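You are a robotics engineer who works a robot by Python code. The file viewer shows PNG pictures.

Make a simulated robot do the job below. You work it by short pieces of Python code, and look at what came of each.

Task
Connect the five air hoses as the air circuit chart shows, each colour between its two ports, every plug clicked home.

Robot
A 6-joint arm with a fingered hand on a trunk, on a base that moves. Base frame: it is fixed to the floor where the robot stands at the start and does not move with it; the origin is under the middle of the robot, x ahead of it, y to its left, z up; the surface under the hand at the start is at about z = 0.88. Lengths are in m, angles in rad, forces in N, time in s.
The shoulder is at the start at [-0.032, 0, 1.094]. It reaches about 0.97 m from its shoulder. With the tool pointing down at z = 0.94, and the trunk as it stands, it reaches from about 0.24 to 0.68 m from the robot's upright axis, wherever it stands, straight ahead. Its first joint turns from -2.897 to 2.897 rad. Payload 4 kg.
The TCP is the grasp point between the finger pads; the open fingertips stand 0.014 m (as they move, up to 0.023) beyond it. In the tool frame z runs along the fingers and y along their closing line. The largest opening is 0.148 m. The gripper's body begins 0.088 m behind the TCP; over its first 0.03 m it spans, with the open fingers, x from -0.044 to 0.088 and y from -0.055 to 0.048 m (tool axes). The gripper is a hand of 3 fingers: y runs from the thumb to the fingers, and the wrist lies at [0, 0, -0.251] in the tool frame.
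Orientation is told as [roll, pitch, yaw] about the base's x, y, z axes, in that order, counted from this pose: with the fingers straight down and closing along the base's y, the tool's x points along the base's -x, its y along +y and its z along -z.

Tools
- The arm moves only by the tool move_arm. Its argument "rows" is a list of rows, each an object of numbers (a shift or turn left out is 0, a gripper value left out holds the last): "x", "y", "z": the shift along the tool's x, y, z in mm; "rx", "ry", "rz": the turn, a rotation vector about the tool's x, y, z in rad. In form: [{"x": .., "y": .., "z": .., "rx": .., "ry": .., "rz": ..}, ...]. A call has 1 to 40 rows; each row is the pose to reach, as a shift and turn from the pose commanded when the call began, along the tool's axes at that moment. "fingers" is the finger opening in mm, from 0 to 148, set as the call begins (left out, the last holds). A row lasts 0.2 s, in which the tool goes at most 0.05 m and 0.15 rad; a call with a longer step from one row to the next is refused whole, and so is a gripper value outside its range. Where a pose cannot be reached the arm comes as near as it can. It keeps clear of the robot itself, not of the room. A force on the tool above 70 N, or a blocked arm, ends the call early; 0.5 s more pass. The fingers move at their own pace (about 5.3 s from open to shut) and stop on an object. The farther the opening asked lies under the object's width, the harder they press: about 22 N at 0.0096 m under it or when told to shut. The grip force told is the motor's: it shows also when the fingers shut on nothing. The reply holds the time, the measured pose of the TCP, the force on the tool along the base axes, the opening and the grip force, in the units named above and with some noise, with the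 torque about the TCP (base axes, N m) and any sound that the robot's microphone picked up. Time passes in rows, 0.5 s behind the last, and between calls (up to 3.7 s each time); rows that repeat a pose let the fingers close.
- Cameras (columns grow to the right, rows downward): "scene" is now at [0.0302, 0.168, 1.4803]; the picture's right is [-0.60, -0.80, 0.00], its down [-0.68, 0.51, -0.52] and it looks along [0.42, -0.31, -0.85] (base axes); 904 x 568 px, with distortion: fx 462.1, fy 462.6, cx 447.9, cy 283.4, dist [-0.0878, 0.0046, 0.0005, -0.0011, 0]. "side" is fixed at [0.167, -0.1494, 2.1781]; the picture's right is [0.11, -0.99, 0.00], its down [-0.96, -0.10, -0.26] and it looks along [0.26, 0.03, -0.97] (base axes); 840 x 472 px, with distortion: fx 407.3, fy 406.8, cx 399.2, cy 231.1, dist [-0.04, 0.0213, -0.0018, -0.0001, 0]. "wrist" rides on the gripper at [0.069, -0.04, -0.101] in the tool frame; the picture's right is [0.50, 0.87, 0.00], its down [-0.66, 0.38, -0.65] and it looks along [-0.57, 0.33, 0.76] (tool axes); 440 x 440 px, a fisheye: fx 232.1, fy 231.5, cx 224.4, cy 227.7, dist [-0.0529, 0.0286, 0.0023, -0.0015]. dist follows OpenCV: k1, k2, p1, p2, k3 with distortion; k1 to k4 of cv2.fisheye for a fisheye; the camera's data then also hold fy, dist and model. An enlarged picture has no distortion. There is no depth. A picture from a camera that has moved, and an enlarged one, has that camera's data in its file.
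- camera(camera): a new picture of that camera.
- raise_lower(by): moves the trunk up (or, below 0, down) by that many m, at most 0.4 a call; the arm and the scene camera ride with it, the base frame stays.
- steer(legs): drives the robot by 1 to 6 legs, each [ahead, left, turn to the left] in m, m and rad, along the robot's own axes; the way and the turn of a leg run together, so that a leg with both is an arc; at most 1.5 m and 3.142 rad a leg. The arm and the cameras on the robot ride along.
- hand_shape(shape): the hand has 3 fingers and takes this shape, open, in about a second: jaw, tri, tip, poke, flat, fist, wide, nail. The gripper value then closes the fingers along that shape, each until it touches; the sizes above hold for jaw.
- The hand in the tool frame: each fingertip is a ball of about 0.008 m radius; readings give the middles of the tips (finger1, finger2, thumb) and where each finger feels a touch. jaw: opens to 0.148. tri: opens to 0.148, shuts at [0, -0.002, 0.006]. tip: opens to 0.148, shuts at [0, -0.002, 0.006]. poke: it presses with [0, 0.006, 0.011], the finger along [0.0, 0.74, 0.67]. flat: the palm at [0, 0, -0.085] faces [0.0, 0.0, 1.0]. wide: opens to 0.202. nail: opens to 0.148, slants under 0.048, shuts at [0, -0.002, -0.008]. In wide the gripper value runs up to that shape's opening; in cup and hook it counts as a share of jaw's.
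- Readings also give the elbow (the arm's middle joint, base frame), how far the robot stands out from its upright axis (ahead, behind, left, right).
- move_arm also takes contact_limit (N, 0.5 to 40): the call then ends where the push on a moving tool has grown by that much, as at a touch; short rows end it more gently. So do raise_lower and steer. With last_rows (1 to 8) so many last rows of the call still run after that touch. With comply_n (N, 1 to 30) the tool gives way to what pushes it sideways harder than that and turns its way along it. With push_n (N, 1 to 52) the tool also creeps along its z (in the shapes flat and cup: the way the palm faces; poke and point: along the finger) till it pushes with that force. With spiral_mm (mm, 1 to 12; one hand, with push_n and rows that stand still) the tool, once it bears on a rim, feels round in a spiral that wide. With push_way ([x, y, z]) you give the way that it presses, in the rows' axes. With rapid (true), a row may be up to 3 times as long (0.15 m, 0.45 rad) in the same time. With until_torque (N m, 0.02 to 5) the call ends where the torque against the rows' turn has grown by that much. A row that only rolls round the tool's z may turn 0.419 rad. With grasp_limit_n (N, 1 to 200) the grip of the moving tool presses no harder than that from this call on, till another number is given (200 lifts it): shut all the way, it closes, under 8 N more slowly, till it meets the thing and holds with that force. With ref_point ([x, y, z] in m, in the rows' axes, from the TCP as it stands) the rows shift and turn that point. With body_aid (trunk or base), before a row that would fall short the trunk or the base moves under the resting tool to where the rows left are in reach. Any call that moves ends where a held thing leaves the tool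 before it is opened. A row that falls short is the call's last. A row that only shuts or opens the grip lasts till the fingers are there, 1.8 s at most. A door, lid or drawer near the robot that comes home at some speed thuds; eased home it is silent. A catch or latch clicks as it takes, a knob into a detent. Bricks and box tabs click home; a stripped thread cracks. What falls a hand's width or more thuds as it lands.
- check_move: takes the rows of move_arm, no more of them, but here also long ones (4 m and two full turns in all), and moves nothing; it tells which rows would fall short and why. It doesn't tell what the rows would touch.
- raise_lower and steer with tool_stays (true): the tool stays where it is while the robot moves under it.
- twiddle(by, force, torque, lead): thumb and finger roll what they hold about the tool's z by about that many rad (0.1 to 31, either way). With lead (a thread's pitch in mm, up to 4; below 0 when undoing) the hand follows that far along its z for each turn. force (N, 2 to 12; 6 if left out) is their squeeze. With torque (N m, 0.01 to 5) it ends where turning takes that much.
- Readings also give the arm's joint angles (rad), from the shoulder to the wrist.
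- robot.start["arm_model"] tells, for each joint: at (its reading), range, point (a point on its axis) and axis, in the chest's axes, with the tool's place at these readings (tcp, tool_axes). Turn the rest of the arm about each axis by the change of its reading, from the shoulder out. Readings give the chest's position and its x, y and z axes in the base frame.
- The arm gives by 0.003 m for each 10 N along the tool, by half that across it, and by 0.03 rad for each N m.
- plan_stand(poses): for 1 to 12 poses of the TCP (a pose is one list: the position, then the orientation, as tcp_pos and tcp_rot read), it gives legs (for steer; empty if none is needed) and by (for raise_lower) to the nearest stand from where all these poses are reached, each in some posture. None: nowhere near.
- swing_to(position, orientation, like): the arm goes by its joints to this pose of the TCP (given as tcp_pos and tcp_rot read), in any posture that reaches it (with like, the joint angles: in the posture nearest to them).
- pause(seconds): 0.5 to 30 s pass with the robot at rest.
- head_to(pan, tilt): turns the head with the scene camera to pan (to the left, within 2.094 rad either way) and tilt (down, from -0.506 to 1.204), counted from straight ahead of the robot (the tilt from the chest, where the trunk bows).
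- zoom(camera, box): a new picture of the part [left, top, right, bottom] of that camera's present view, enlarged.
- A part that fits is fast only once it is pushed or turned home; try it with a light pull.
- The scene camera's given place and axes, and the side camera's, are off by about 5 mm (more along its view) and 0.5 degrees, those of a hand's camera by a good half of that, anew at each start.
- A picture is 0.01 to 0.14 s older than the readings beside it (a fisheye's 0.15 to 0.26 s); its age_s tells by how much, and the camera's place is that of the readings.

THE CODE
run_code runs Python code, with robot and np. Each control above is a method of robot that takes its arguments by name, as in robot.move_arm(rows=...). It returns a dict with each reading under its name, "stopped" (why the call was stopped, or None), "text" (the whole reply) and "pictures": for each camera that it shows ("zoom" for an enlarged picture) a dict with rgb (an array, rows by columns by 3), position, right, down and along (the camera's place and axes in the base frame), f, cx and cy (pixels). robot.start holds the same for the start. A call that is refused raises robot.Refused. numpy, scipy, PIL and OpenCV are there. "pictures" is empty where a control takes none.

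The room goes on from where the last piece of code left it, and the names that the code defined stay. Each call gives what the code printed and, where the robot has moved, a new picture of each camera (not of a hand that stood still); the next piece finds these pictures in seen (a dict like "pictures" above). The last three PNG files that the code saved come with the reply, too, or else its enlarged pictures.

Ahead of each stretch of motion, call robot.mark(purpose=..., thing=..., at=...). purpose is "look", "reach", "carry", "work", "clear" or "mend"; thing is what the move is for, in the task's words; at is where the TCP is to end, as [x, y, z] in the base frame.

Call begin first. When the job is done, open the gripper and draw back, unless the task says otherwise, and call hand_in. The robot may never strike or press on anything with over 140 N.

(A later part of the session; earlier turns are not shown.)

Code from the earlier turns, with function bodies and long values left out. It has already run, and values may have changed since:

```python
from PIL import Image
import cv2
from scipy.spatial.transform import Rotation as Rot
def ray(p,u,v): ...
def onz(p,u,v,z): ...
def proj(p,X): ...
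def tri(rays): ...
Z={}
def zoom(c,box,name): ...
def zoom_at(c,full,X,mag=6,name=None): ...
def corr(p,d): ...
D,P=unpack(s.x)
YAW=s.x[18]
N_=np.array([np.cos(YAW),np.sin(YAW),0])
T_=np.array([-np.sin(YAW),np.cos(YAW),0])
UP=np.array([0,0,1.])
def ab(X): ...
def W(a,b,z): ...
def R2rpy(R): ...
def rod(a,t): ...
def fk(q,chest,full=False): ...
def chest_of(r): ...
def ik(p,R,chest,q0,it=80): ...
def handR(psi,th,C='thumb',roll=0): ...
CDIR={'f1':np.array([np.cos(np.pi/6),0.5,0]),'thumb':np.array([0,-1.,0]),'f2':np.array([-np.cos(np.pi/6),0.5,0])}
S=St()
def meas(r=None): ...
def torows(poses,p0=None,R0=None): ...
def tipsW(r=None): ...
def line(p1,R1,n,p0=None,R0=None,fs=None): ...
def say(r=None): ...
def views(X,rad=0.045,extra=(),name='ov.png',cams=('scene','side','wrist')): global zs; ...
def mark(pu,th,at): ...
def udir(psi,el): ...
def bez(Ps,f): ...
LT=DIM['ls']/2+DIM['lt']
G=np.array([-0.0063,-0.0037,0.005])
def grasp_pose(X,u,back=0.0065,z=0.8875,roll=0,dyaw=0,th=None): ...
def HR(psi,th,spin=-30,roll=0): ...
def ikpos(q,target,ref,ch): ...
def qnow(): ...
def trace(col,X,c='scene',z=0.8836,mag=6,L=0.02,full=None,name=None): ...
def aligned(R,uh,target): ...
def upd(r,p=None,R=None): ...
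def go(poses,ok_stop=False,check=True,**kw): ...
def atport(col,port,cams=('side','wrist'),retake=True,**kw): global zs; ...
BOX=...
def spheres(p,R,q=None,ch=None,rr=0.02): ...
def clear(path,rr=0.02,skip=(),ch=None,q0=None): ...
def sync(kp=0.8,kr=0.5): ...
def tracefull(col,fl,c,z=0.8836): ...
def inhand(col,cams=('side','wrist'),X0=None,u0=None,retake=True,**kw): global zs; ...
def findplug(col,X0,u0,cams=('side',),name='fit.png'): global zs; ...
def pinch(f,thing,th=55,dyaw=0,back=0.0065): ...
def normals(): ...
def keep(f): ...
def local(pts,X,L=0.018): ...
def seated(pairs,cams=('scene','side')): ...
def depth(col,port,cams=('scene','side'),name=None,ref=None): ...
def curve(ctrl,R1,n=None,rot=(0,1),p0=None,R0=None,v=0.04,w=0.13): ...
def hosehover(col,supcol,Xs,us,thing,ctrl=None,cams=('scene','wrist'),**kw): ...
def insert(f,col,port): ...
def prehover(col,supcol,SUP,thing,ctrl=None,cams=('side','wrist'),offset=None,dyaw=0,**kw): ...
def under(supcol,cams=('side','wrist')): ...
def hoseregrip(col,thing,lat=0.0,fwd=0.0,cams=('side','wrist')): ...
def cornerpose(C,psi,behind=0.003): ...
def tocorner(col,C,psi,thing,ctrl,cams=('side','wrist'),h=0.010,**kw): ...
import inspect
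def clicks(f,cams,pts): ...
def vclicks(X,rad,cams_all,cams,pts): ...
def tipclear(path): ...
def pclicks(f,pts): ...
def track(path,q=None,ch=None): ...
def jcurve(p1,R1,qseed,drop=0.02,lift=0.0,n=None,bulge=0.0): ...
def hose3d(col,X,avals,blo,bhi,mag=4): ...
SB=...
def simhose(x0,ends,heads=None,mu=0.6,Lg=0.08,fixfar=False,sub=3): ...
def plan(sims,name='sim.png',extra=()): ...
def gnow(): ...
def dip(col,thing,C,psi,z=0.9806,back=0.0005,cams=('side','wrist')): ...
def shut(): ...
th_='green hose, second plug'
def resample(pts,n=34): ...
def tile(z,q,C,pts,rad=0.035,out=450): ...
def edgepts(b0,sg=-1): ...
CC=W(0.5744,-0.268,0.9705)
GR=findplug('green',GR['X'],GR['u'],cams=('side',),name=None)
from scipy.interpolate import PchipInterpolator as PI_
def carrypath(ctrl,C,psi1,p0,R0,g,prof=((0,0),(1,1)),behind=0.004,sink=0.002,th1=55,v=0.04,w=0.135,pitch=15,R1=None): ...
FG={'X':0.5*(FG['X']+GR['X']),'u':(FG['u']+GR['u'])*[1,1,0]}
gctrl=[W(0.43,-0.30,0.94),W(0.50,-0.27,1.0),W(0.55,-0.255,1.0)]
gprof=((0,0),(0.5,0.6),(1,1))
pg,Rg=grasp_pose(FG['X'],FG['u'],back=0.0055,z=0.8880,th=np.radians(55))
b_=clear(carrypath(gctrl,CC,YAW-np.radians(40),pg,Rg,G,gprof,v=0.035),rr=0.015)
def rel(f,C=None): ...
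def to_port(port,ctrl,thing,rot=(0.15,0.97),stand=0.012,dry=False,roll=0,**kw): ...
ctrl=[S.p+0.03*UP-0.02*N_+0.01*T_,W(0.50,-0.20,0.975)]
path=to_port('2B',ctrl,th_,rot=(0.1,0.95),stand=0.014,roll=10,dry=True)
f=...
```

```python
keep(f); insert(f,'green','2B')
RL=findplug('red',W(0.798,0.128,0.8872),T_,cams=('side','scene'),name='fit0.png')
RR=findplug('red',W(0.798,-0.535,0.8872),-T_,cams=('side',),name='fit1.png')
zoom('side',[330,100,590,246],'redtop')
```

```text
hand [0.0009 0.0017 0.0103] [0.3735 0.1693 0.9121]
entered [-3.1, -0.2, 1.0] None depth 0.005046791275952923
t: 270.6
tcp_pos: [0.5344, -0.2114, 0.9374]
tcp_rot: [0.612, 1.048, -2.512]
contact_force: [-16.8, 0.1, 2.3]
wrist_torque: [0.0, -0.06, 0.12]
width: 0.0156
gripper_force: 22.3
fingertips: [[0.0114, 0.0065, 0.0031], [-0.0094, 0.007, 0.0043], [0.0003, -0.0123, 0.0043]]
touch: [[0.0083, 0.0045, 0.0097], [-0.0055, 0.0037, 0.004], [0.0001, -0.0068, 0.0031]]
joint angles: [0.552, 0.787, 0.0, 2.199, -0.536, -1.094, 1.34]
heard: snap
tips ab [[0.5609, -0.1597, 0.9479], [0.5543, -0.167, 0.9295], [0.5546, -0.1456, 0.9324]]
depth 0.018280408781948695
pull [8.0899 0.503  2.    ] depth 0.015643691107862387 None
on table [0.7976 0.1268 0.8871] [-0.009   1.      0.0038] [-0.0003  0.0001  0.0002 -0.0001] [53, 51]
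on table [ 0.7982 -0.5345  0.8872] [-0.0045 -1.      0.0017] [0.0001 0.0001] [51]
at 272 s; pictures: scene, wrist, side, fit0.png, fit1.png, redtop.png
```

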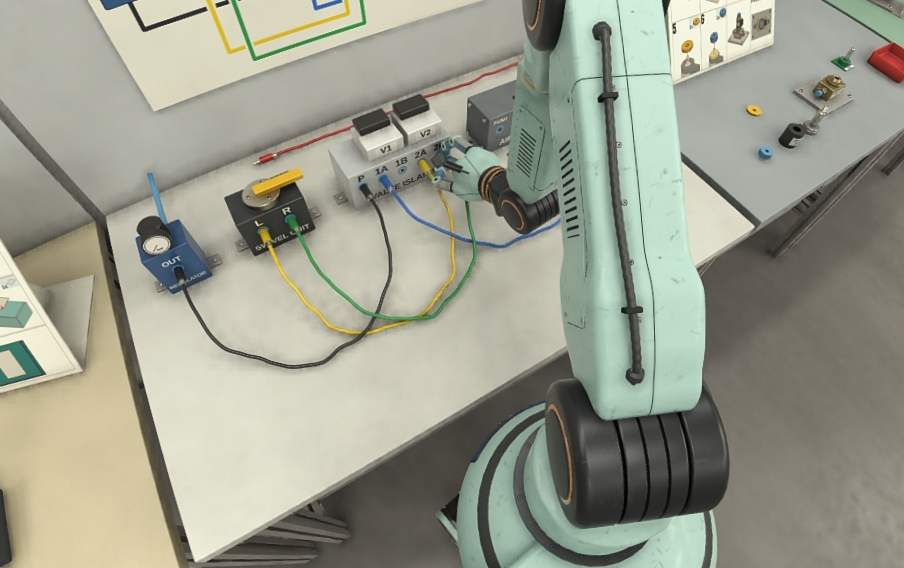

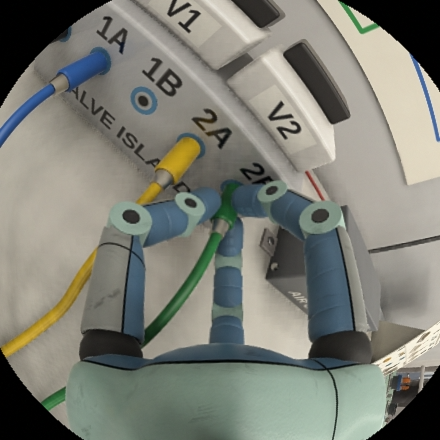

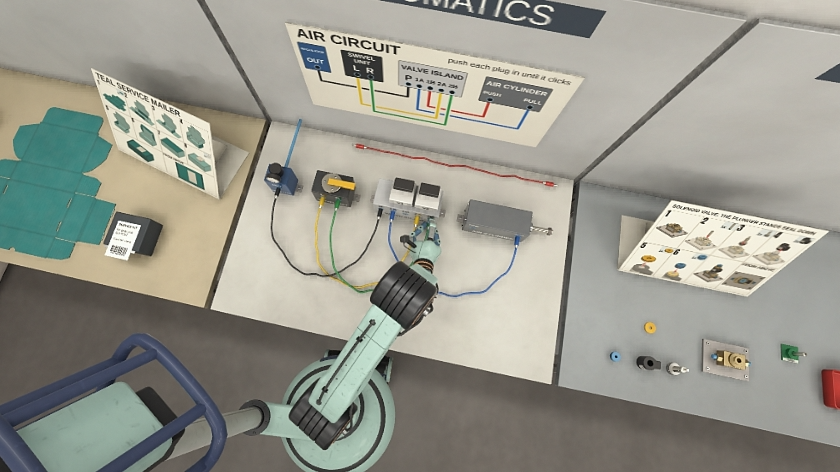

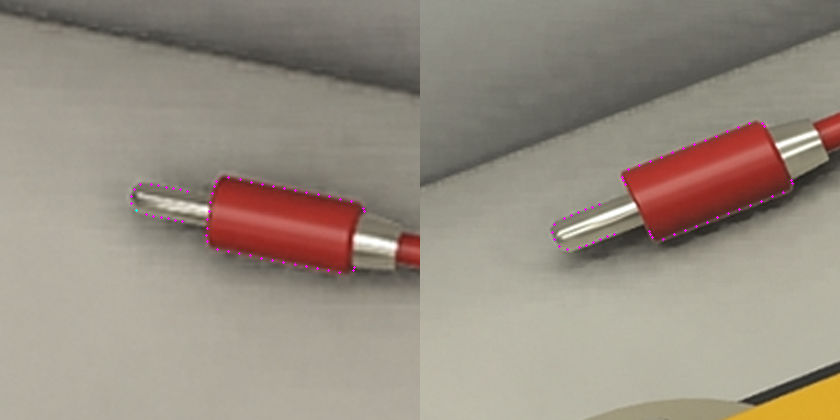

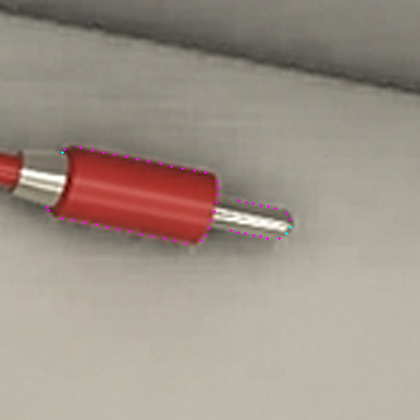

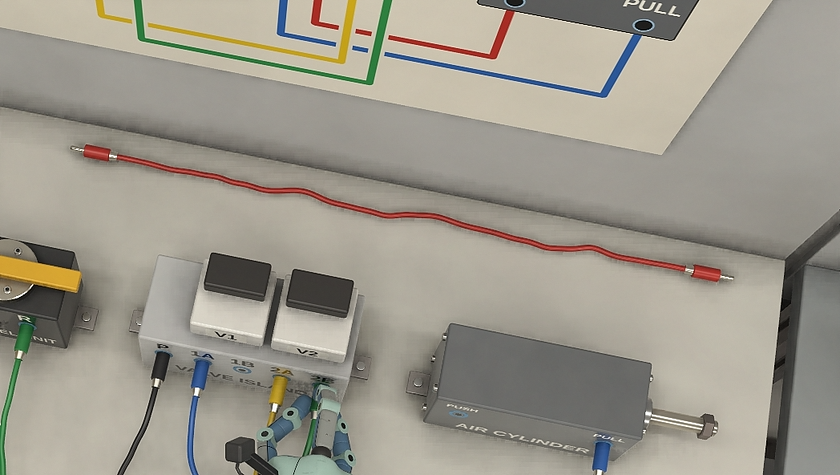

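```python
z=zoom('side',[240,320,500,466],'body'); q=corr(z,D['side'])
z2=zoom('scene',[380,340,740,566],'body2')
print(ab(q['position']))
def NR(psi=np.pi/2,lean=0):
    u=udir(YAW+psi,0); z_=-UP; y=np.cross(z_,u); return rod(u,-np.radians(lean))@np.array([u,y,z_]).T
print(ab(NR(lean=20)[:,2]),ab(NR()[:,1]))
ps=[list(W(0.80,0.127,0.90))+list(R2rpy(NR(lean=18))),list(W(0.765,0.127,0.89))+list(R2rpy(NR(np.radians(100))))]
print(robot.plan_stand(poses=[[float(v) for v in p] for p in ps])['text'])
```

```text
[ 0.1842 -0.1304  2.1752]
[ 0.342   0.     -0.9397] [1. 0. 0.]
legs: None
by: None
at 272 s; pictures: scene, wrist, side, body.png, body2.png
```

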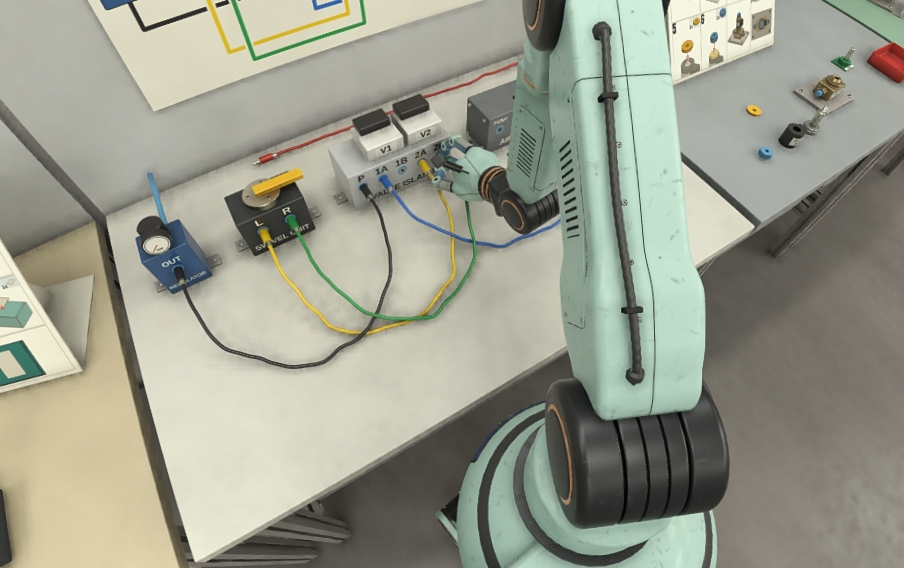

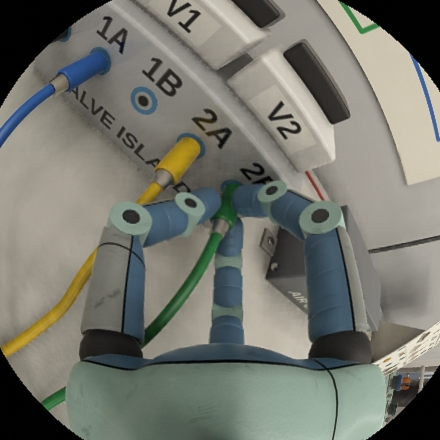

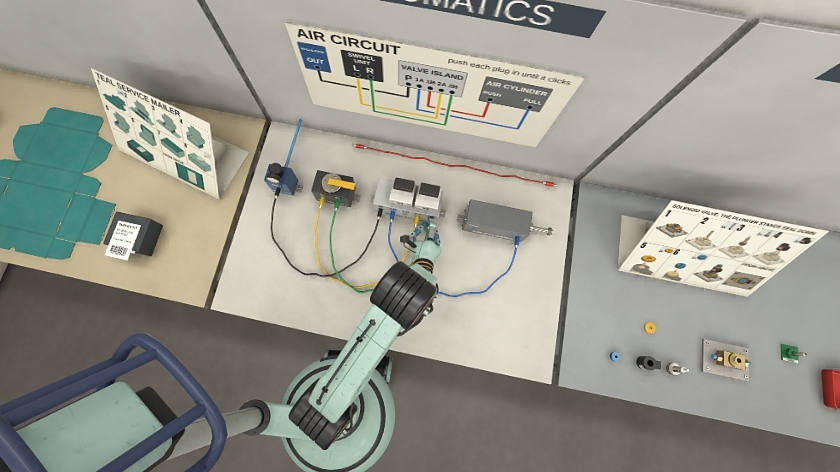

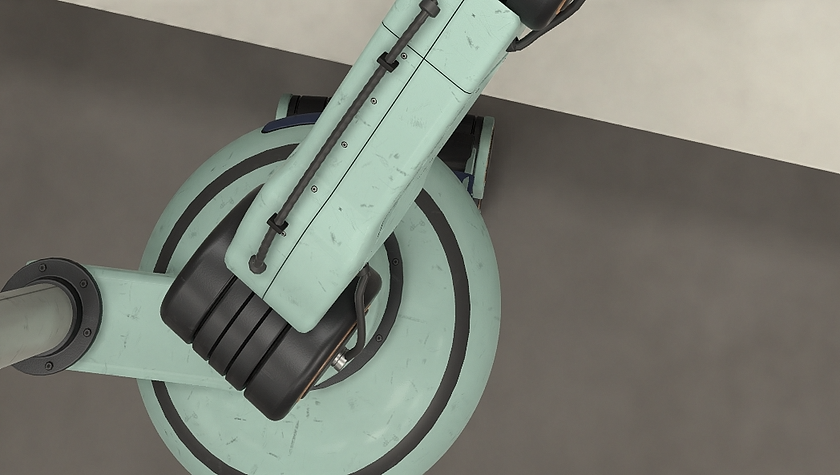

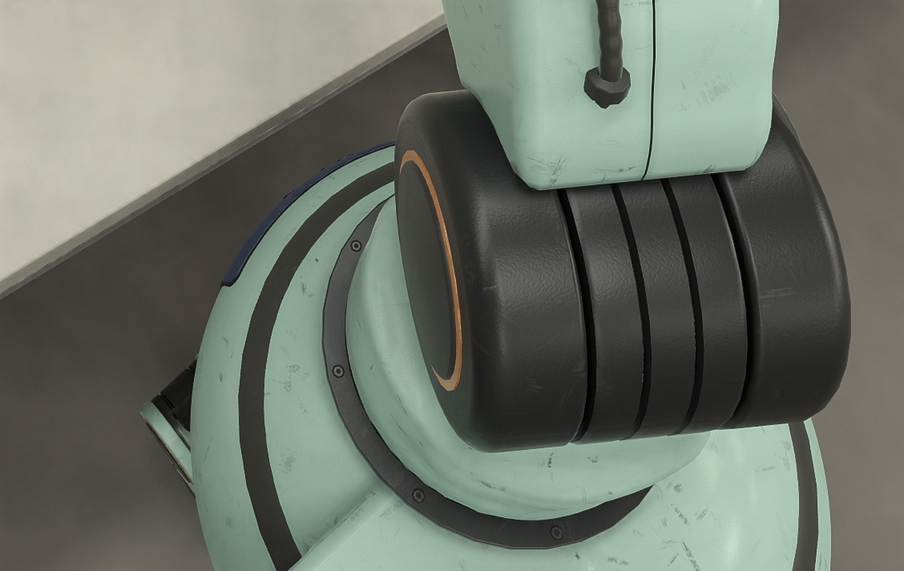

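```python
fl2={c:robot.camera(camera=c)['pictures'][c] for c in ('scene','side')}
Xm=W(0.70,0.08,0.95)
for c in fl2:
    z=zoom_at(c,fl2[c],Xm,4 if c=='scene' else 5); q=corr(z,D[c]); Z['r'+c]=q; im=z['rgb'].copy()
    for k in ('swivel','valve','V12'):
        lo,hi=BOX[k]; cs=[W(a,b,hi[2] if k!='swivel' else 0.9703) for a,b in ((lo[0],lo[1]),(hi[0],lo[1]),(hi[0],hi[1]),(lo[0],hi[1]))]
        cv2.polylines(im,[np.round([proj(q,X) for X in cs]).astype(np.int32)],True,(255,0,255),1)
    for a in (0.829,):
        for b in np.arange(-0.1,0.3,0.02): cv2.circle(im,tuple(int(round(v)) for v in proj(q,W(a,b,0.8805))),2,(0,0,255),-1)
    Image.fromarray(im).save('rear_%s.png'%c)
tl=[]
for c,uv in (('scene',(156,110)),('side',(312,105))):
    z=robot.zoom(camera=c,box=[uv[0]-70,uv[1]-44,uv[0]+70,uv[1]+44])['pictures']['zoom']; Z['c'+c]=corr(z,D[c]); h,w=z['rgb'].shape[:2]; print(w,h); tl.append(z['rgb'][h//2-100:h//2+100,w//2-100:w//2+100])
Image.fromarray(np.hstack(tl)).resize((1200,600),Image.BICUBIC).save('chartc.png')
```

```text
904 571
840 475
at 272 s; pictures: rear_scene.png, rear_side.png, chartc.png
```

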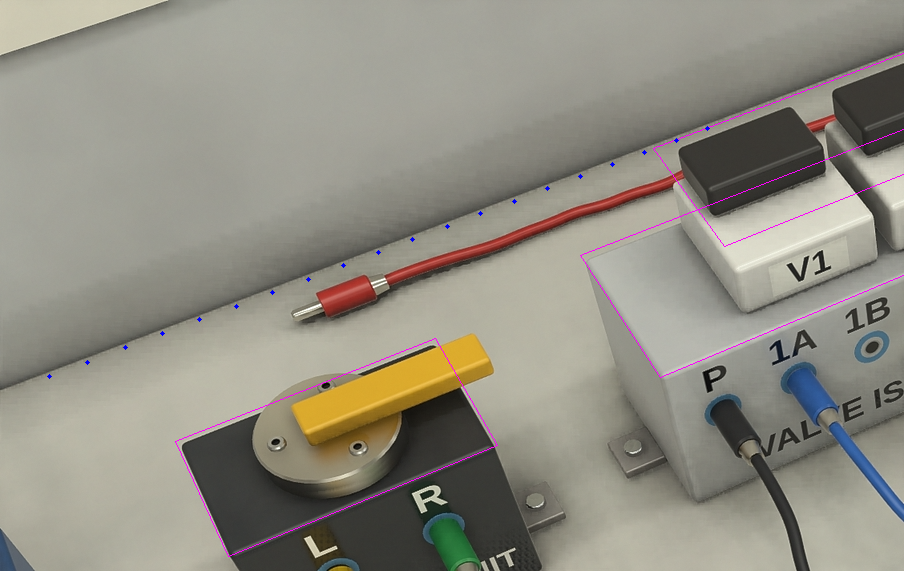

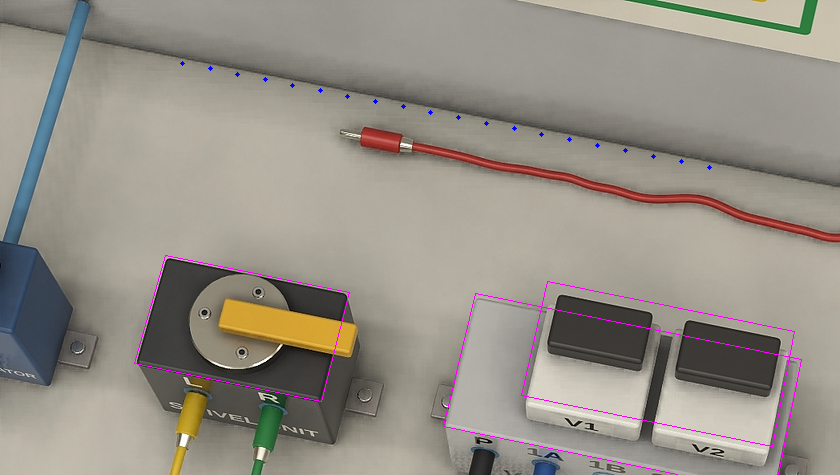

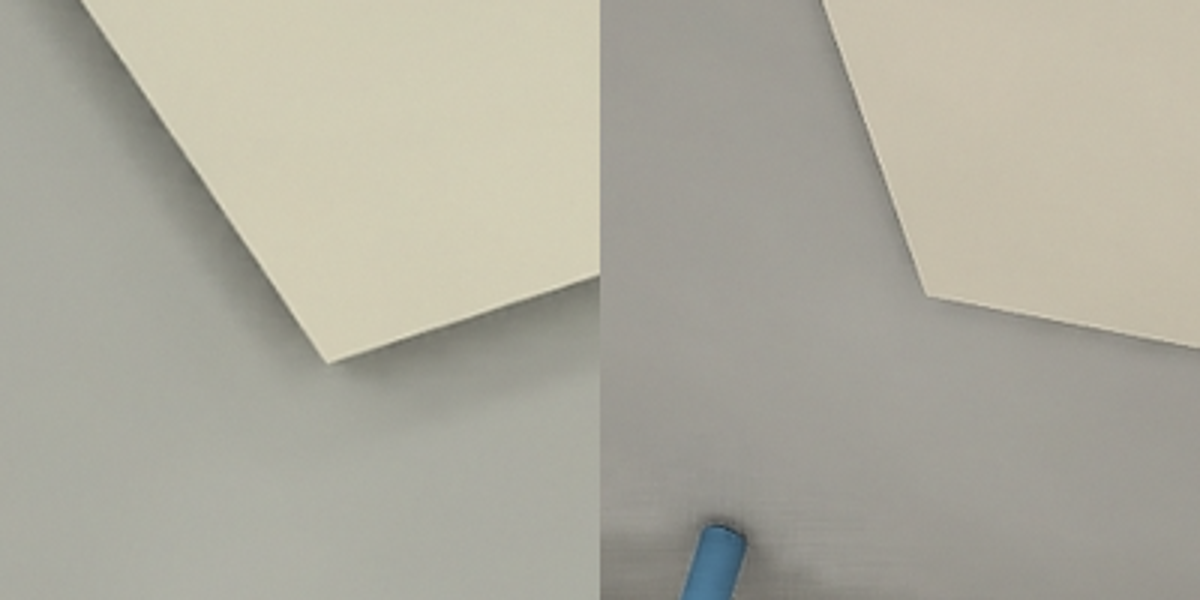

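```python
X,e=tri([ray(Z['cscene'],452-100+329/3,285-100+363/3),ray(Z['cside'],420-100+326/3,237-100+296/3)]); print('chart corner',ab(X),e)
print('table edge',ab(onz(Z['rscene'],308,272,0.8805)),ab(onz(Z['rside'],403,101,0.8805)))
ch=chest_of(S.r); sh=ch[0]+ch[1]@[0.03,0,0]; print('shoulder',ab(sh))
for q4 in (0.035,0.1,0.2,0.3,0.4,0.5,0.6):
    p,R=fk(np.array([0,1.3,0,q4,0,1,0.]),ch); print(q4,round(np.linalg.norm(p-0.251*R[:,2]-sh),4),end='; ')
pts=np.array([ab(x) for x in tracefull('red',fl2['side'],'side')]); pts=pts[(abs(pts[:,0]-0.8)<0.03)&(pts[:,1]>-0.56)&(pts[:,1]<0.15)]
print(); print([(round(b,2),round(float(pts[abs(pts[:,1]-b)<0.006,0].mean()),4)) for b in np.arange(0.10,-0.1,-0.02)])
```

```text
chart corner [0.8297 0.2714 1.0502] [0.00035786501293138466, 0.0003578650129315368]
table edge [0.8338 0.1382 0.8805] [0.8332 0.1207 0.8805]
shoulder [-0.0088 -0.0004  1.1641]
0.035 0.721; 0.1 0.7227; 0.2 0.7238; 0.3 0.7231; 0.4 0.7206; 0.5 0.7163; 0.6 0.7102; 
code136:7: RuntimeWarning: Mean of empty slice.
  print(); print([(round(b,2),round(float(pts[abs(pts[:,1]-b)<0.006,0].mean()),4)) for b in np.arange(0.10,-0.1,-0.02)])
numpy/_core/_methods.py:144: RuntimeWarning: invalid value encountered in scalar divide
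  ret = ret.dtype.type(ret / rcount)
[(np.float64(0.1), nan), (np.float64(0.08), nan), (np.float64(0.06), nan), (np.float64(0.04), nan), (np.float64(0.02), nan), (np.float64(-0.0), nan), (np.float64(-0.02), nan), (np.float64(-0.04), nan), (np.float64(-0.06), 0.7974), (np.float64(-0.08), 0.8006)]
at 272 s; pictures: none, as the robot has not moved
```

```python
BOX['wall']=((0.8325,-2,0),(1,2,2.5)); BOX['chart']=((0.829,-2,1.048),(1,2,2.5)); BOX['cyl']=((0.5744,-0.469,0.88),(0.652,-0.268,0.9705)); BOX['swivel']=((0.5744,0.106,0.88),(0.649,0.227,0.984)); SB[6]=((0.8335,-2,0),(1,2,2.5))
p1=S.p+0.085*UP-0.012*N_
mark('clear',th_,p1)
r=go([(S.p+0.003*N_,S.R),(S.p+0.003*N_,S.R),(S.p+0.002*N_+0.002*UP,S.R),(S.p-0.001*N_+0.010*UP-0.0015*T_,S.R),(S.p-0.005*N_+0.028*UP-0.002*T_,S.R),(S.p-0.009*N_+0.055*UP,S.R),(S.p-0.011*N_+0.076*UP,S.R),(p1,S.R)],fingers=24); print(r['contact_force'])
th_='red hose, first plug'
mark('reach','red hose',W(0.815,0.07,0.895))
r=robot.hand_shape(shape='poke'); upd(r,S.p,S.R); say()
p,R=meas(); views(p-0.04*R[:,2],rad=0.1,cams=('scene','side'))
```

```text
[0.0, -0.1, 0.5]
t: 275.2
tcp_pos: [0.518, -0.211, 1.022]
tcp_rot: [0.614, 1.049, -2.514]
contact_force: [1.0, 0.0, -0.3]
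wrist_torque: [-0.03, 0.0, 0.03]
width: 0.0
gripper_force: 0.2
fingertips: [[0.0147, 0.0071, -0.0299], [-0.0148, 0.0079, -0.0301], [-0.0003, 0.0061, 0.0055]]
joint angles: [0.585, 0.529, 0.0, 2.314, -0.614, -0.979, 1.436]
tips ab [[0.5157, -0.1617, 1.049], [0.5047, -0.1723, 1.0237], [0.5423, -0.1643, 1.0213]]
at 275 s; pictures: scene, wrist, side, ov.png
```

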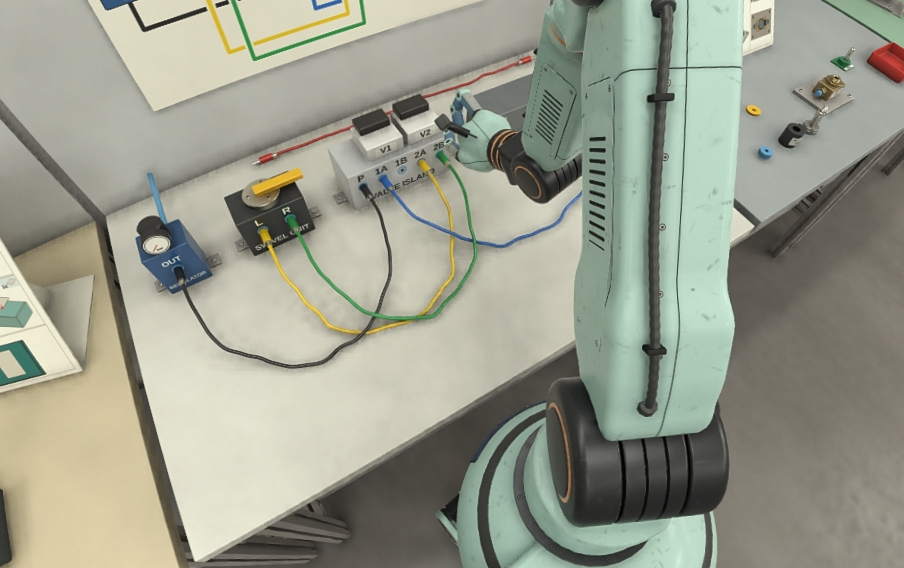

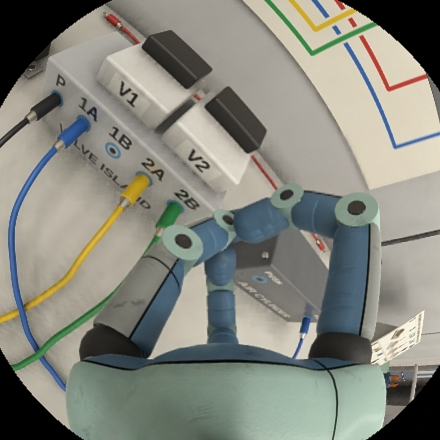

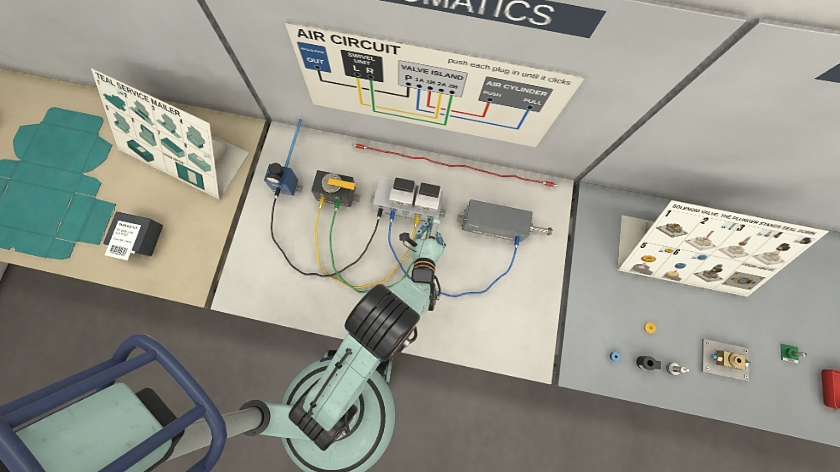

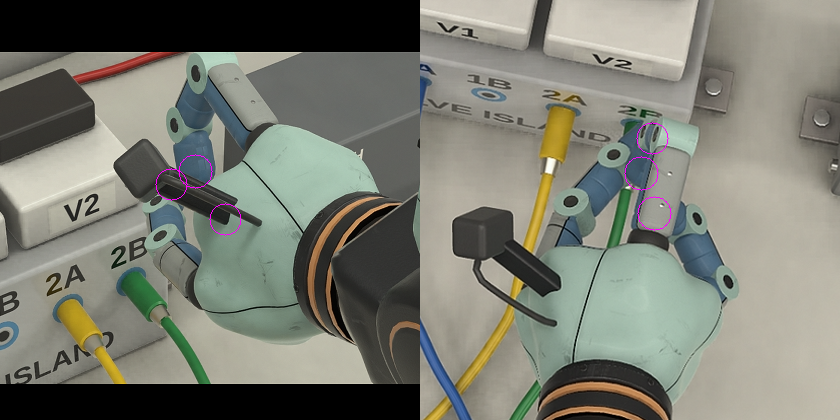

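```python
spheres_jaw=spheres; print(CDIR)
def spheres_poke(p,R,q=None,ch=None,rr=0.02):
    out=[]
    for nm,c in CDIR.items():
        pr=[(-0.006,0.0055),(0.0103,-0.0092),(0.031,-0.04),(0.039,-0.087)] if nm=='thumb' else [(0.0165,-0.03),(0.0385,-0.0295),(0.066,-0.047),(0.039,-0.087)]
        out+=[(nm+str(i),p+R@(c*a+UP*z),r_) for i,((a,z),r_) in enumerate(zip(pr,(0.008,0.0105,0.012,0.013)))]
    return out+[s for s in spheres_jaw(p,R,q,ch) if s[0] in('palm','neck','wrist','fore')]+[('cam',p+R@[0.075,-0.043,-0.108],0.021)]
spheres=spheres_poke
pts=np.array([ab(x) for x in trace('red',W(0.8,0.04,0.8836),'side')]); print([(round(float(b),2),round(float(pts[abs(pts[:,1]-b)<0.003,0].mean()),4)) for b in np.arange(0.09,-0.1,-0.02)])
PT=np.array([0,0.006,0.0055])
def pokepose(a,b,z,th,psi=0,g=15):
    R=handR(YAW+np.radians(psi),np.radians(th),'thumb')@rod(UP,np.radians(g)); return W(a,b,z)-R@PT,R
ch=chest_of(S.r)
for args in ((0.8125,0.075,0.8895,30,5),(0.77,0.072,0.8895,22,5),(0.72,0.066,0.8895,12,5),(0.71,0.066,0.8895,8,5)):
    p,R=pokepose(*args); q,e=ik(p,R,ch,[0,1.2,0,0.7,0,1,-2.4]); print(args,np.round(q,2),e)
    bb={}
    for nm,c,r_ in spheres(p,R,q,ch):
        c=ab(c)
        for b,(lo,hi) in BOX.items():
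            d=np.linalg.norm(np.maximum(0,np.maximum(np.array(lo)-c,c-np.array(hi))))-r_
            if d<0.022: bb[b+':'+nm]=round(float(d),3)
    print('  ',bb)
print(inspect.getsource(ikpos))
```

```text
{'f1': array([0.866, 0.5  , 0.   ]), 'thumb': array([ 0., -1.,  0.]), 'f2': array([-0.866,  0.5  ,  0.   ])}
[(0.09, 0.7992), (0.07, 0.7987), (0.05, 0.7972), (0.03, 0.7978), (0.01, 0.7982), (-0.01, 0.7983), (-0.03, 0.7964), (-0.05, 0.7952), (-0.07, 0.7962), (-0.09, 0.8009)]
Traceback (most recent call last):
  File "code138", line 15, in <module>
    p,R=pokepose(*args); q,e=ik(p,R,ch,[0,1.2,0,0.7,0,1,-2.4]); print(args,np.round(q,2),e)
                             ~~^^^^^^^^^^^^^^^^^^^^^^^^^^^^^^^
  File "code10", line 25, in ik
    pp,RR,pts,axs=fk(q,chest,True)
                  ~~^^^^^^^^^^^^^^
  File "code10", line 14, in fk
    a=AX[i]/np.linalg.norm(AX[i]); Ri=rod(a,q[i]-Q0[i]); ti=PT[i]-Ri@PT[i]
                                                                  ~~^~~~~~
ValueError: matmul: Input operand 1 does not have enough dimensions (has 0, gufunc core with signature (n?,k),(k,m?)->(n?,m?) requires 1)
at 275 s; pictures: 1052_zoom.png
```

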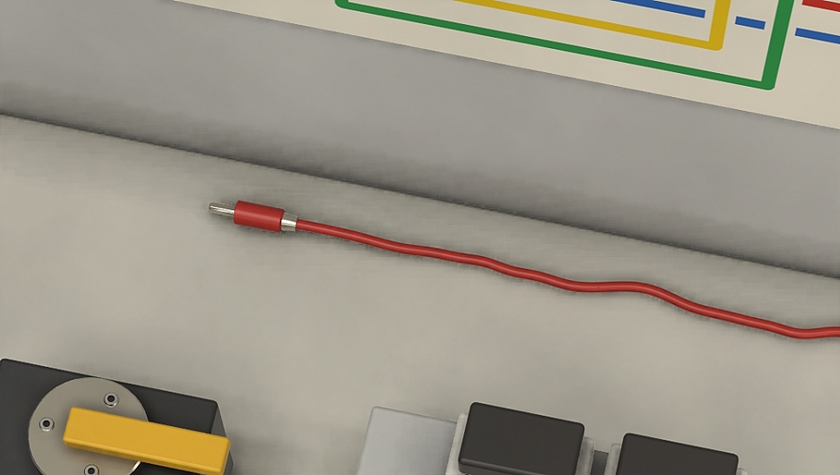

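```python
PT=np.array(robot.start['arm_model']['point'],float); PKT=np.array([0,0.006,0.0055])
p,R=fk(np.array(S.r['joint angles']),ch); print('model error',p-meas()[0])
def pokepose(a,b,z,th,psi=0,g=15):
    R=handR(YAW+np.radians(psi),np.radians(th),'thumb')@rod(UP,np.radians(g)); return W(a,b,z)-R@PKT,R
def near(p,R,q=None,lim=0.022,rr=0.02):
    bb={}
    for nm,c,r_ in spheres(p,R,q,chest_of(S.r),rr):
        c=ab(c)
        for b,(lo,hi) in BOX.items():
            d=np.linalg.norm(np.maximum(0,np.maximum(np.array(lo)-c,c-np.array(hi))))-r_
            if d<lim: bb[b+':'+nm]=round(float(d),3)
    return bb
for args in ((0.8135,0.075,0.8895,30,5),(0.77,0.072,0.8895,22,5),(0.72,0.066,0.8895,12,5),(0.71,0.066,0.8895,8,5)):
    p,R=pokepose(*args); q,e=ik(p,R,ch,[0,1.2,0,0.7,0,1,-2.4]); print(args,np.round(q,2),round(e,5),near(p,R,q))
```

```text
model error [-0.0009 -0.      0.0004]
(0.8135, 0.075, 0.8895, 30, 5) [ 0.01  1.24  0.    0.67 -0.    0.63 -2.88] 0.0 {'table:f11': 0.018, 'wall:thumb0': 0.011, 'table:thumb0': 0.001, 'wall:thumb1': 0.002, 'table:thumb1': 0.019, 'wall:thumb2': -0.002, 'wall:thumb3': 0.014}
(0.77, 0.072, 0.8895, 22, 5) [ 0.01  1.16  0.    0.8  -0.    0.72 -2.87] 0.0 {'table:thumb0': 0.001, 'table:thumb1': 0.018}
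(0.72, 0.066, 0.8895, 12, 5) [ 0.01  1.11  0.    0.87  0.    0.88 -2.88] 0.0 {'valve:f11': 0.019, 'valve:f12': -0.004, 'valve:f13': 0.005, 'table:thumb0': 0.001, 'table:thumb1': 0.016, 'valve:palm': 0.013}
(0.71, 0.066, 0.8895, 8, 5) [ 0.01  1.13  0.    0.8   0.    0.99 -2.88] 0.0 {'valve:f11': 0.012, 'valve:f12': -0.011, 'valve:f13': 0.003, 'table:thumb0': 0.001, 'table:thumb1': 0.015, 'valve:palm': 0.012}
at 275 s; pictures: none, as the robot has not moved
```

```python
for args in ((0.8135,0.075,0.8895,38,3,-15),(0.8135,0.075,0.8895,36,3,-25),(0.8135,0.075,0.8895,34,3,-35),(0.78,0.072,0.8895,27,3,-32),(0.745,0.069,0.8895,17,3,-42),(0.72,0.066,0.8895,10,3,-48),(0.71,0.066,0.8895,7,3,-52)):
    p,R=pokepose(*args); q,e=ik(p,R,ch,[0,1.2,0,0.7,0,1,-2.4]); print(args,np.round(q,2),round(e,5),near(p,R,q))
```

```text
(0.8135, 0.075, 0.8895, 38, 3, -15) [-0.    1.14  0.    0.94 -0.11  0.32 -3.  ] 0.07842 {'wall:thumb0': 0.011, 'table:thumb0': 0.001, 'wall:thumb1': 0.005, 'table:thumb1': 0.02, 'wall:thumb2': 0.007, 'table:f21': 0.013, 'table:f22': 0.013, 'wall:cam': 0.012, 'chart:cam': 0.02}
(0.8135, 0.075, 0.8895, 36, 3, -25) [-0.01  1.16  0.    0.89 -0.09  0.39 -3.  ] 0.13621 {'wall:thumb0': 0.011, 'table:thumb0': 0.001, 'wall:thumb1': 0.006, 'table:thumb1': 0.019, 'wall:thumb2': 0.007, 'table:f21': 0.011, 'table:f22': 0.011, 'wall:cam': 0.001, 'chart:cam': 0.007}
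(0.8135, 0.075, 0.8895, 34, 3, -35) [-0.01  1.18  0.    0.83 -0.07  0.46 -3.  ] 0.19266 {'wall:f11': 0.019, 'wall:thumb0': 0.011, 'table:thumb0': 0.001, 'wall:thumb1': 0.006, 'table:thumb1': 0.018, 'wall:thumb2': 0.008, 'table:f21': 0.011, 'table:f22': 0.01, 'wall:cam': -0.009, 'chart:cam': -0.001}
(0.78, 0.072, 0.8895, 27, 3, -32) [-0.    1.13  0.    0.89 -0.05  0.57 -3.  ] 0.1841 {'table:thumb0': 0.001, 'table:thumb1': 0.018, 'table:f21': 0.017, 'table:f22': 0.02, 'wall:cam': 0.009, 'chart:cam': 0.012}
(0.745, 0.069, 0.8895, 17, 3, -42) [-0.    1.12  0.    0.85 -0.02  0.79 -3.  ] 0.2426 {'table:thumb0': 0.001, 'table:thumb1': 0.016, 'swivel:f22': 0.017, 'wall:cam': 0.016, 'chart:cam': 0.02}
(0.72, 0.066, 0.8895, 10, 3, -48) [-0.    1.13  0.    0.81 -0.01  0.95 -3.  ] 0.27696 {'table:thumb0': 0.001, 'table:thumb1': 0.015, 'swivel:f22': 0.013, 'swivel:palm': 0.021, 'valve:palm': 0.018}
(0.71, 0.066, 0.8895, 7, 3, -52) [-0.    1.15  0.    0.78 -0.01  1.02 -3.  ] 0.29825 {'table:thumb0': 0.001, 'table:thumb1': 0.014, 'swivel:f22': 0.018, 'swivel:palm': 0.018, 'valve:palm': 0.016}
at 275 s; pictures: none, as the robot has not moved
```

```python
def trap(n,a=0.3,b=0.4):
    t=np.linspace(0,1,2001); v=np.minimum(1,np.minimum(t/a,(1-t)/b)); v=np.sin(v*np.pi/2)**1.5; s=np.cumsum(v); s/=s[-1]
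    return np.interp(np.arange(1,n+1)/n,t,s)
def wpath(ctrl,p1,R1,qseed,ref=np.zeros(3),rot=(0,0.9),v=0.042,w=0.13,p0=None,R0=None,q0=None):
    ch=chest_of(S.r); p0=S.p if p0 is None else p0; R0=S.R if R0 is None else R0; q0=qnow() if q0 is None else q0
    q1,e=ik(p1,R1,ch,qseed); assert e<1e-4,e
    cp=[p0+R0@ref]+list(ctrl)+[p1+R1@ref]; fs=np.linspace(0,1,200); pts=np.array([bez(cp,f) for f in fs]); s_=np.r_[0,np.cumsum(np.linalg.norm(np.diff(pts,axis=0),axis=1))]
    for n in range(8,41):
        q=q0.copy(); out=[]
        for t,f in zip(np.arange(1,n+1)/n,trap(n)):
            g=np.clip((t-rot[0])/(rot[1]-rot[0]),0,1); g=g*g*(3-2*g); q[4:]=q0[4:]+(q1[4:]-q0[4:])*g
            q=ikpos(q,bez(cp,np.interp(f*s_[-1],s_,fs)),ref,ch); out.append(fk(q,ch))
        out[-1]=(p1,R1); ps=[(p0,R0)]+out
        if max(np.linalg.norm(x[0]-y[0]) for x,y in zip(ps[:-1],ps[1:]))<v and max(Rot.from_matrix(x[1].T@y[1]).magnitude() for x,y in zip(ps[:-1],ps[1:]))<w: break
    return out
pk,Rk=pokepose(0.806,0.075,0.905,39,6,-17)
path=wpath([W(0.53,-0.10,1.12),W(0.70,0.06,1.15),W(0.79,0.075,1.0)],pk,Rk,[0,1.2,0,0.8,0,0.4,2.8],ref=PKT)
print(len(path)); clear(path); print(np.round([ab(p) for p,R in path[::2]],3)); print(robot.check_move(rows=torows(path))['text'])
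```

```text
24
clear {'wall': (0.0137, 'thumb1', 23), 'table': (0.0165, 'thumb0', 23), 'chart': (0.0155, 'cam', 21)} steps [0.03  0.125] 
 q min [ 0.    0.32  0.    1.03 -0.6  -0.97  1.43] max [0.58 1.08 0.   2.34 0.03 0.27 2.81]
[[ 0.535 -0.157  1.024]
 [ 0.535 -0.147  1.037]
 [ 0.545 -0.119  1.065]
 [ 0.573 -0.077  1.089]
 [ 0.613 -0.034  1.099]
 [ 0.658  0.004  1.092]
 [ 0.703  0.036  1.071]
 [ 0.745  0.059  1.035]
 [ 0.777  0.072  0.992]
 [ 0.796  0.076  0.951]
 [ 0.804  0.077  0.924]
 [ 0.807  0.077  0.914]]
every row is in reach
fingertips at the last pose, as now bent (base frame): [[0.789, -0.02, 0.933], [0.782, 0.008, 0.928], [0.81, -0.005, 0.905]]
at 275 s; pictures: scene, wrist, side
```

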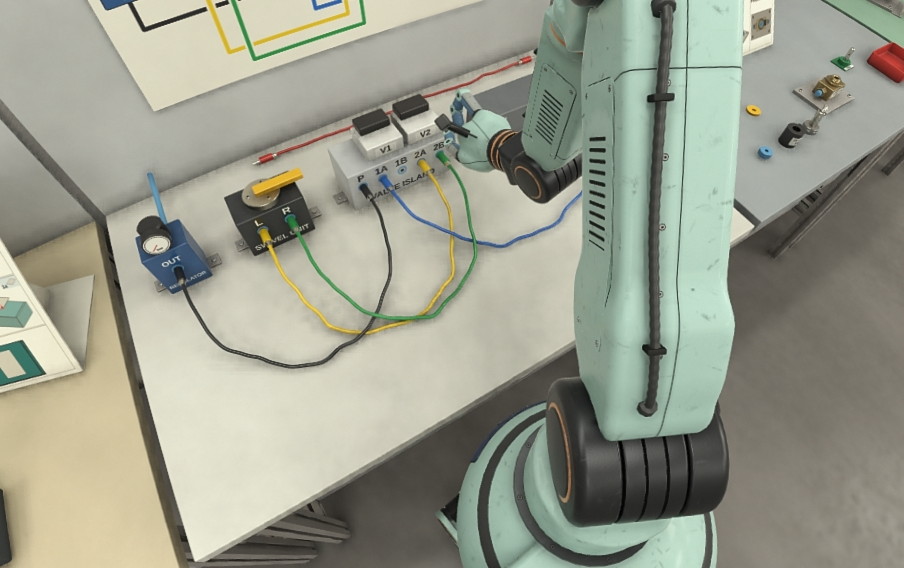

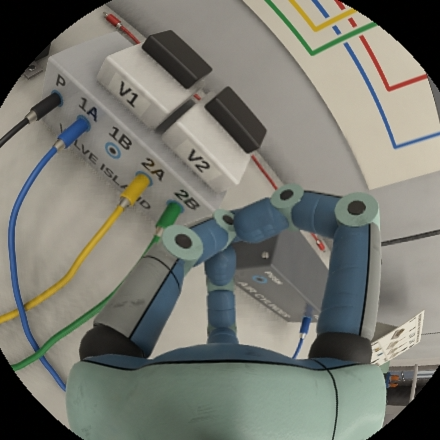

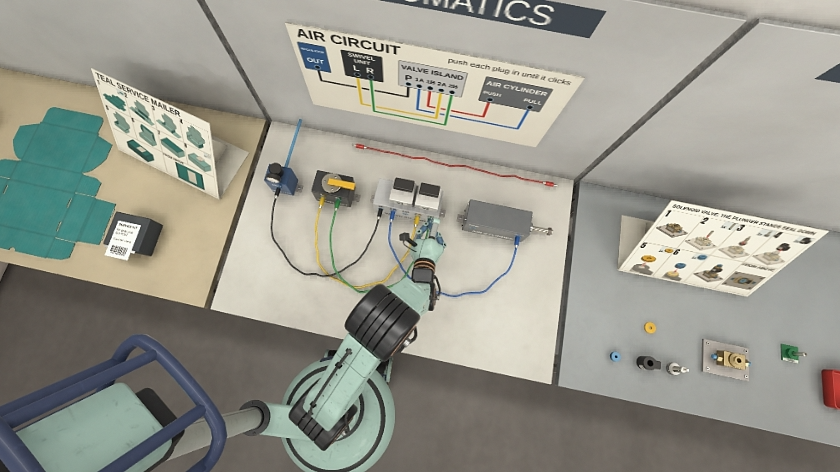

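```python
mark('reach','red hose',pokepose(0.8125,0.075,0.889,39,6,-17)[0])
r=go(path); say(); sync()
views(W(0.80,0.085,0.895),rad=0.06,extra=[W(0.7985,b,0.8836) for b in (0.05,0.075,0.1)]+[W(0.8335,b,0.8805) for b in (0.05,0.075,0.1)])
```

```text
t: 280.4
tcp_pos: [0.8084, -0.003, 0.9127]
tcp_rot: [-0.661, 0.183, 1.809]
contact_force: [-1.0, 0.9, 0.5]
wrist_torque: [0.03, 0.02, -0.01]
width: 0.0
gripper_force: 0.1
fingertips: [[0.0153, 0.009, -0.0317], [-0.0177, 0.0086, -0.0325], [-0.0001, -0.0014, 0.0059]]
joint angles: [0.005, 1.079, 0.0, 1.038, 0.03, 0.264, 2.81]
tips ab [[0.7835, 0.0574, 0.9347], [0.7725, 0.0881, 0.9295], [0.8094, 0.078, 0.9089]]
sync mm [-2.1  0.2 -0.2] [ 0.002 -0.001  0.002]
at 280 s; pictures: scene, wrist, side, ov.png
```

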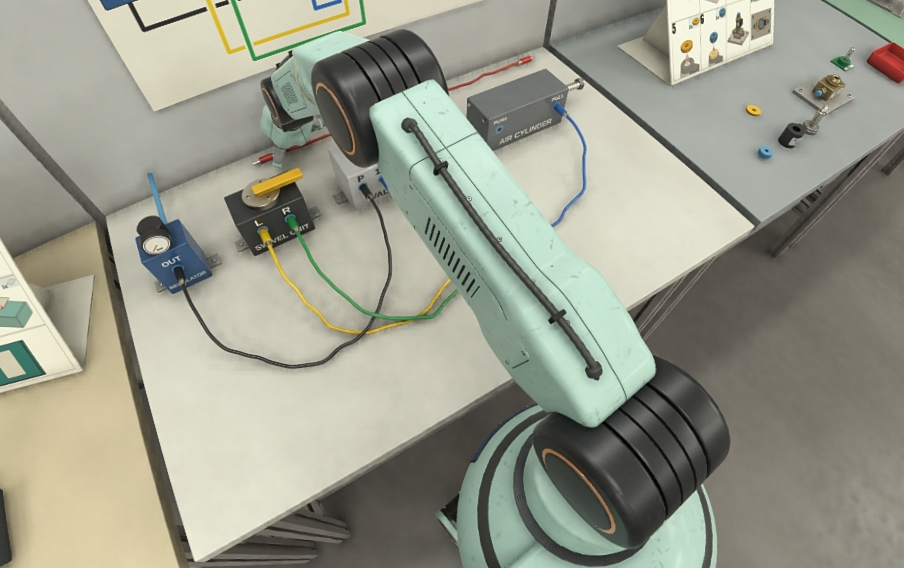

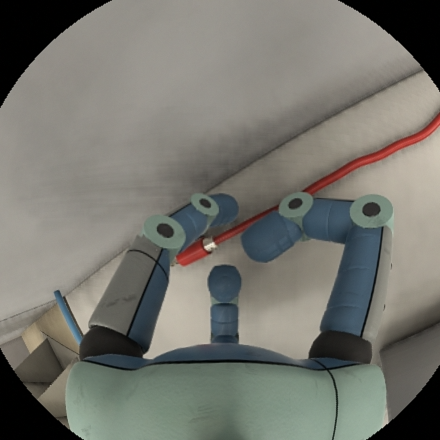

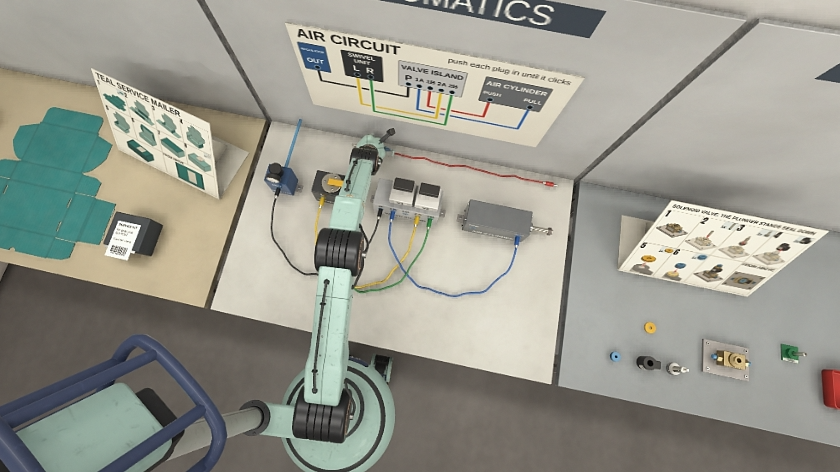

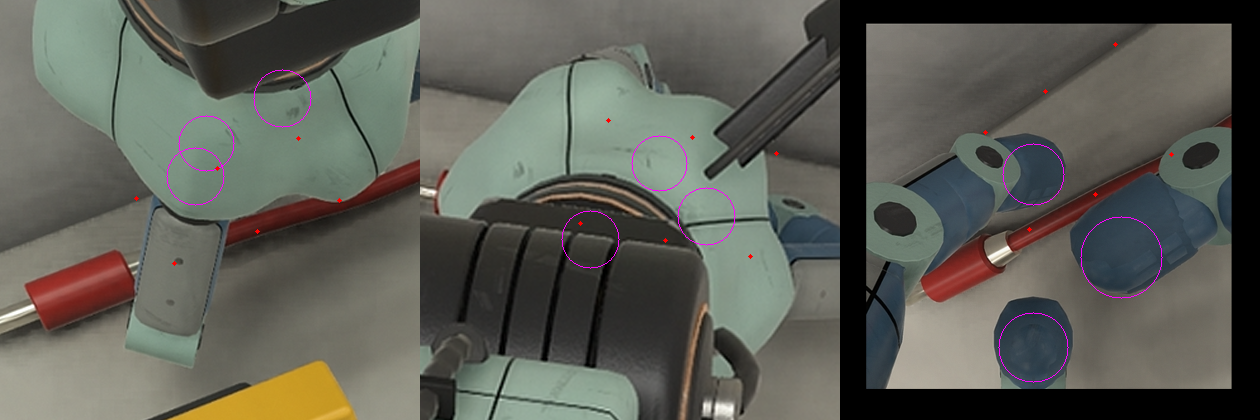

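```python
PKT=np.array([0,-0.001,0.0058])
pa,Ra=pokepose(0.8130,0.075,0.8892,39,6,-17)
r=go(line(pa,Ra,4,fs=[0.35,0.7,0.92,1])); print(r['contact_force'],ab(tipsW()[2]),r.get('touch'))
assert np.linalg.norm(r['contact_force'])<8 and tipsW()[2][2]<0.8915
path=[pokepose(0.8130-0.093*f_,0.075-0.008*f_,0.8892,39-27*f_,6-3*f_,-17-30*f_) for f_ in trap(10)]
b_=clear(path); mark('work','red hose',path[-1][0])
r=go(path); say()
views(W(0.71,0.09,0.89),rad=0.08)
```

```text
[-0.2, 0.2, 1.1] [0.8139 0.0752 0.8883] [None, None, [-0.0051, 0.001, 0.0147]]
clear {'swivel': (0.0126, 'f22', 6), 'valve': (0.0098, 'palm', 9), 'wall': (0.0136, 'thumb1', 0), 'table': (-0.0032, 'thumb0', 0), 'lever': (0.0233, 'palm', 9), 'chart': (0.0237, 'cam', 2)} steps [0.013 0.097] 
 q min [ 0.    1.08  0.    0.92 -0.01  0.27  2.37] max [0.01 1.12 0.   1.01 0.04 0.85 2.79]
t: 284.0
tcp_pos: [0.7224, -0.0058, 0.8956]
tcp_rot: [-0.145, 0.15, 2.329]
contact_force: [1.4, -0.7, 1.7]
wrist_torque: [0.01, 0.0, -0.02]
width: 0.0
gripper_force: 0.1
fingertips: [[0.0153, 0.009, -0.0317], [-0.0177, 0.0086, -0.0325], [0.0001, 0.0013, 0.0065]]
touch: [-, -, [-0.0058, 0.0021, 0.0149]]
joint angles: [0.007, 1.087, 0.0, 0.911, -0.007, 0.853, 2.368]
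tips ab [[0.7186, 0.0486, 0.9276], [0.6941, 0.0702, 0.9235], [0.72, 0.0647, 0.8891]]
at 284 s; pictures: scene, wrist, side, ov.png
```

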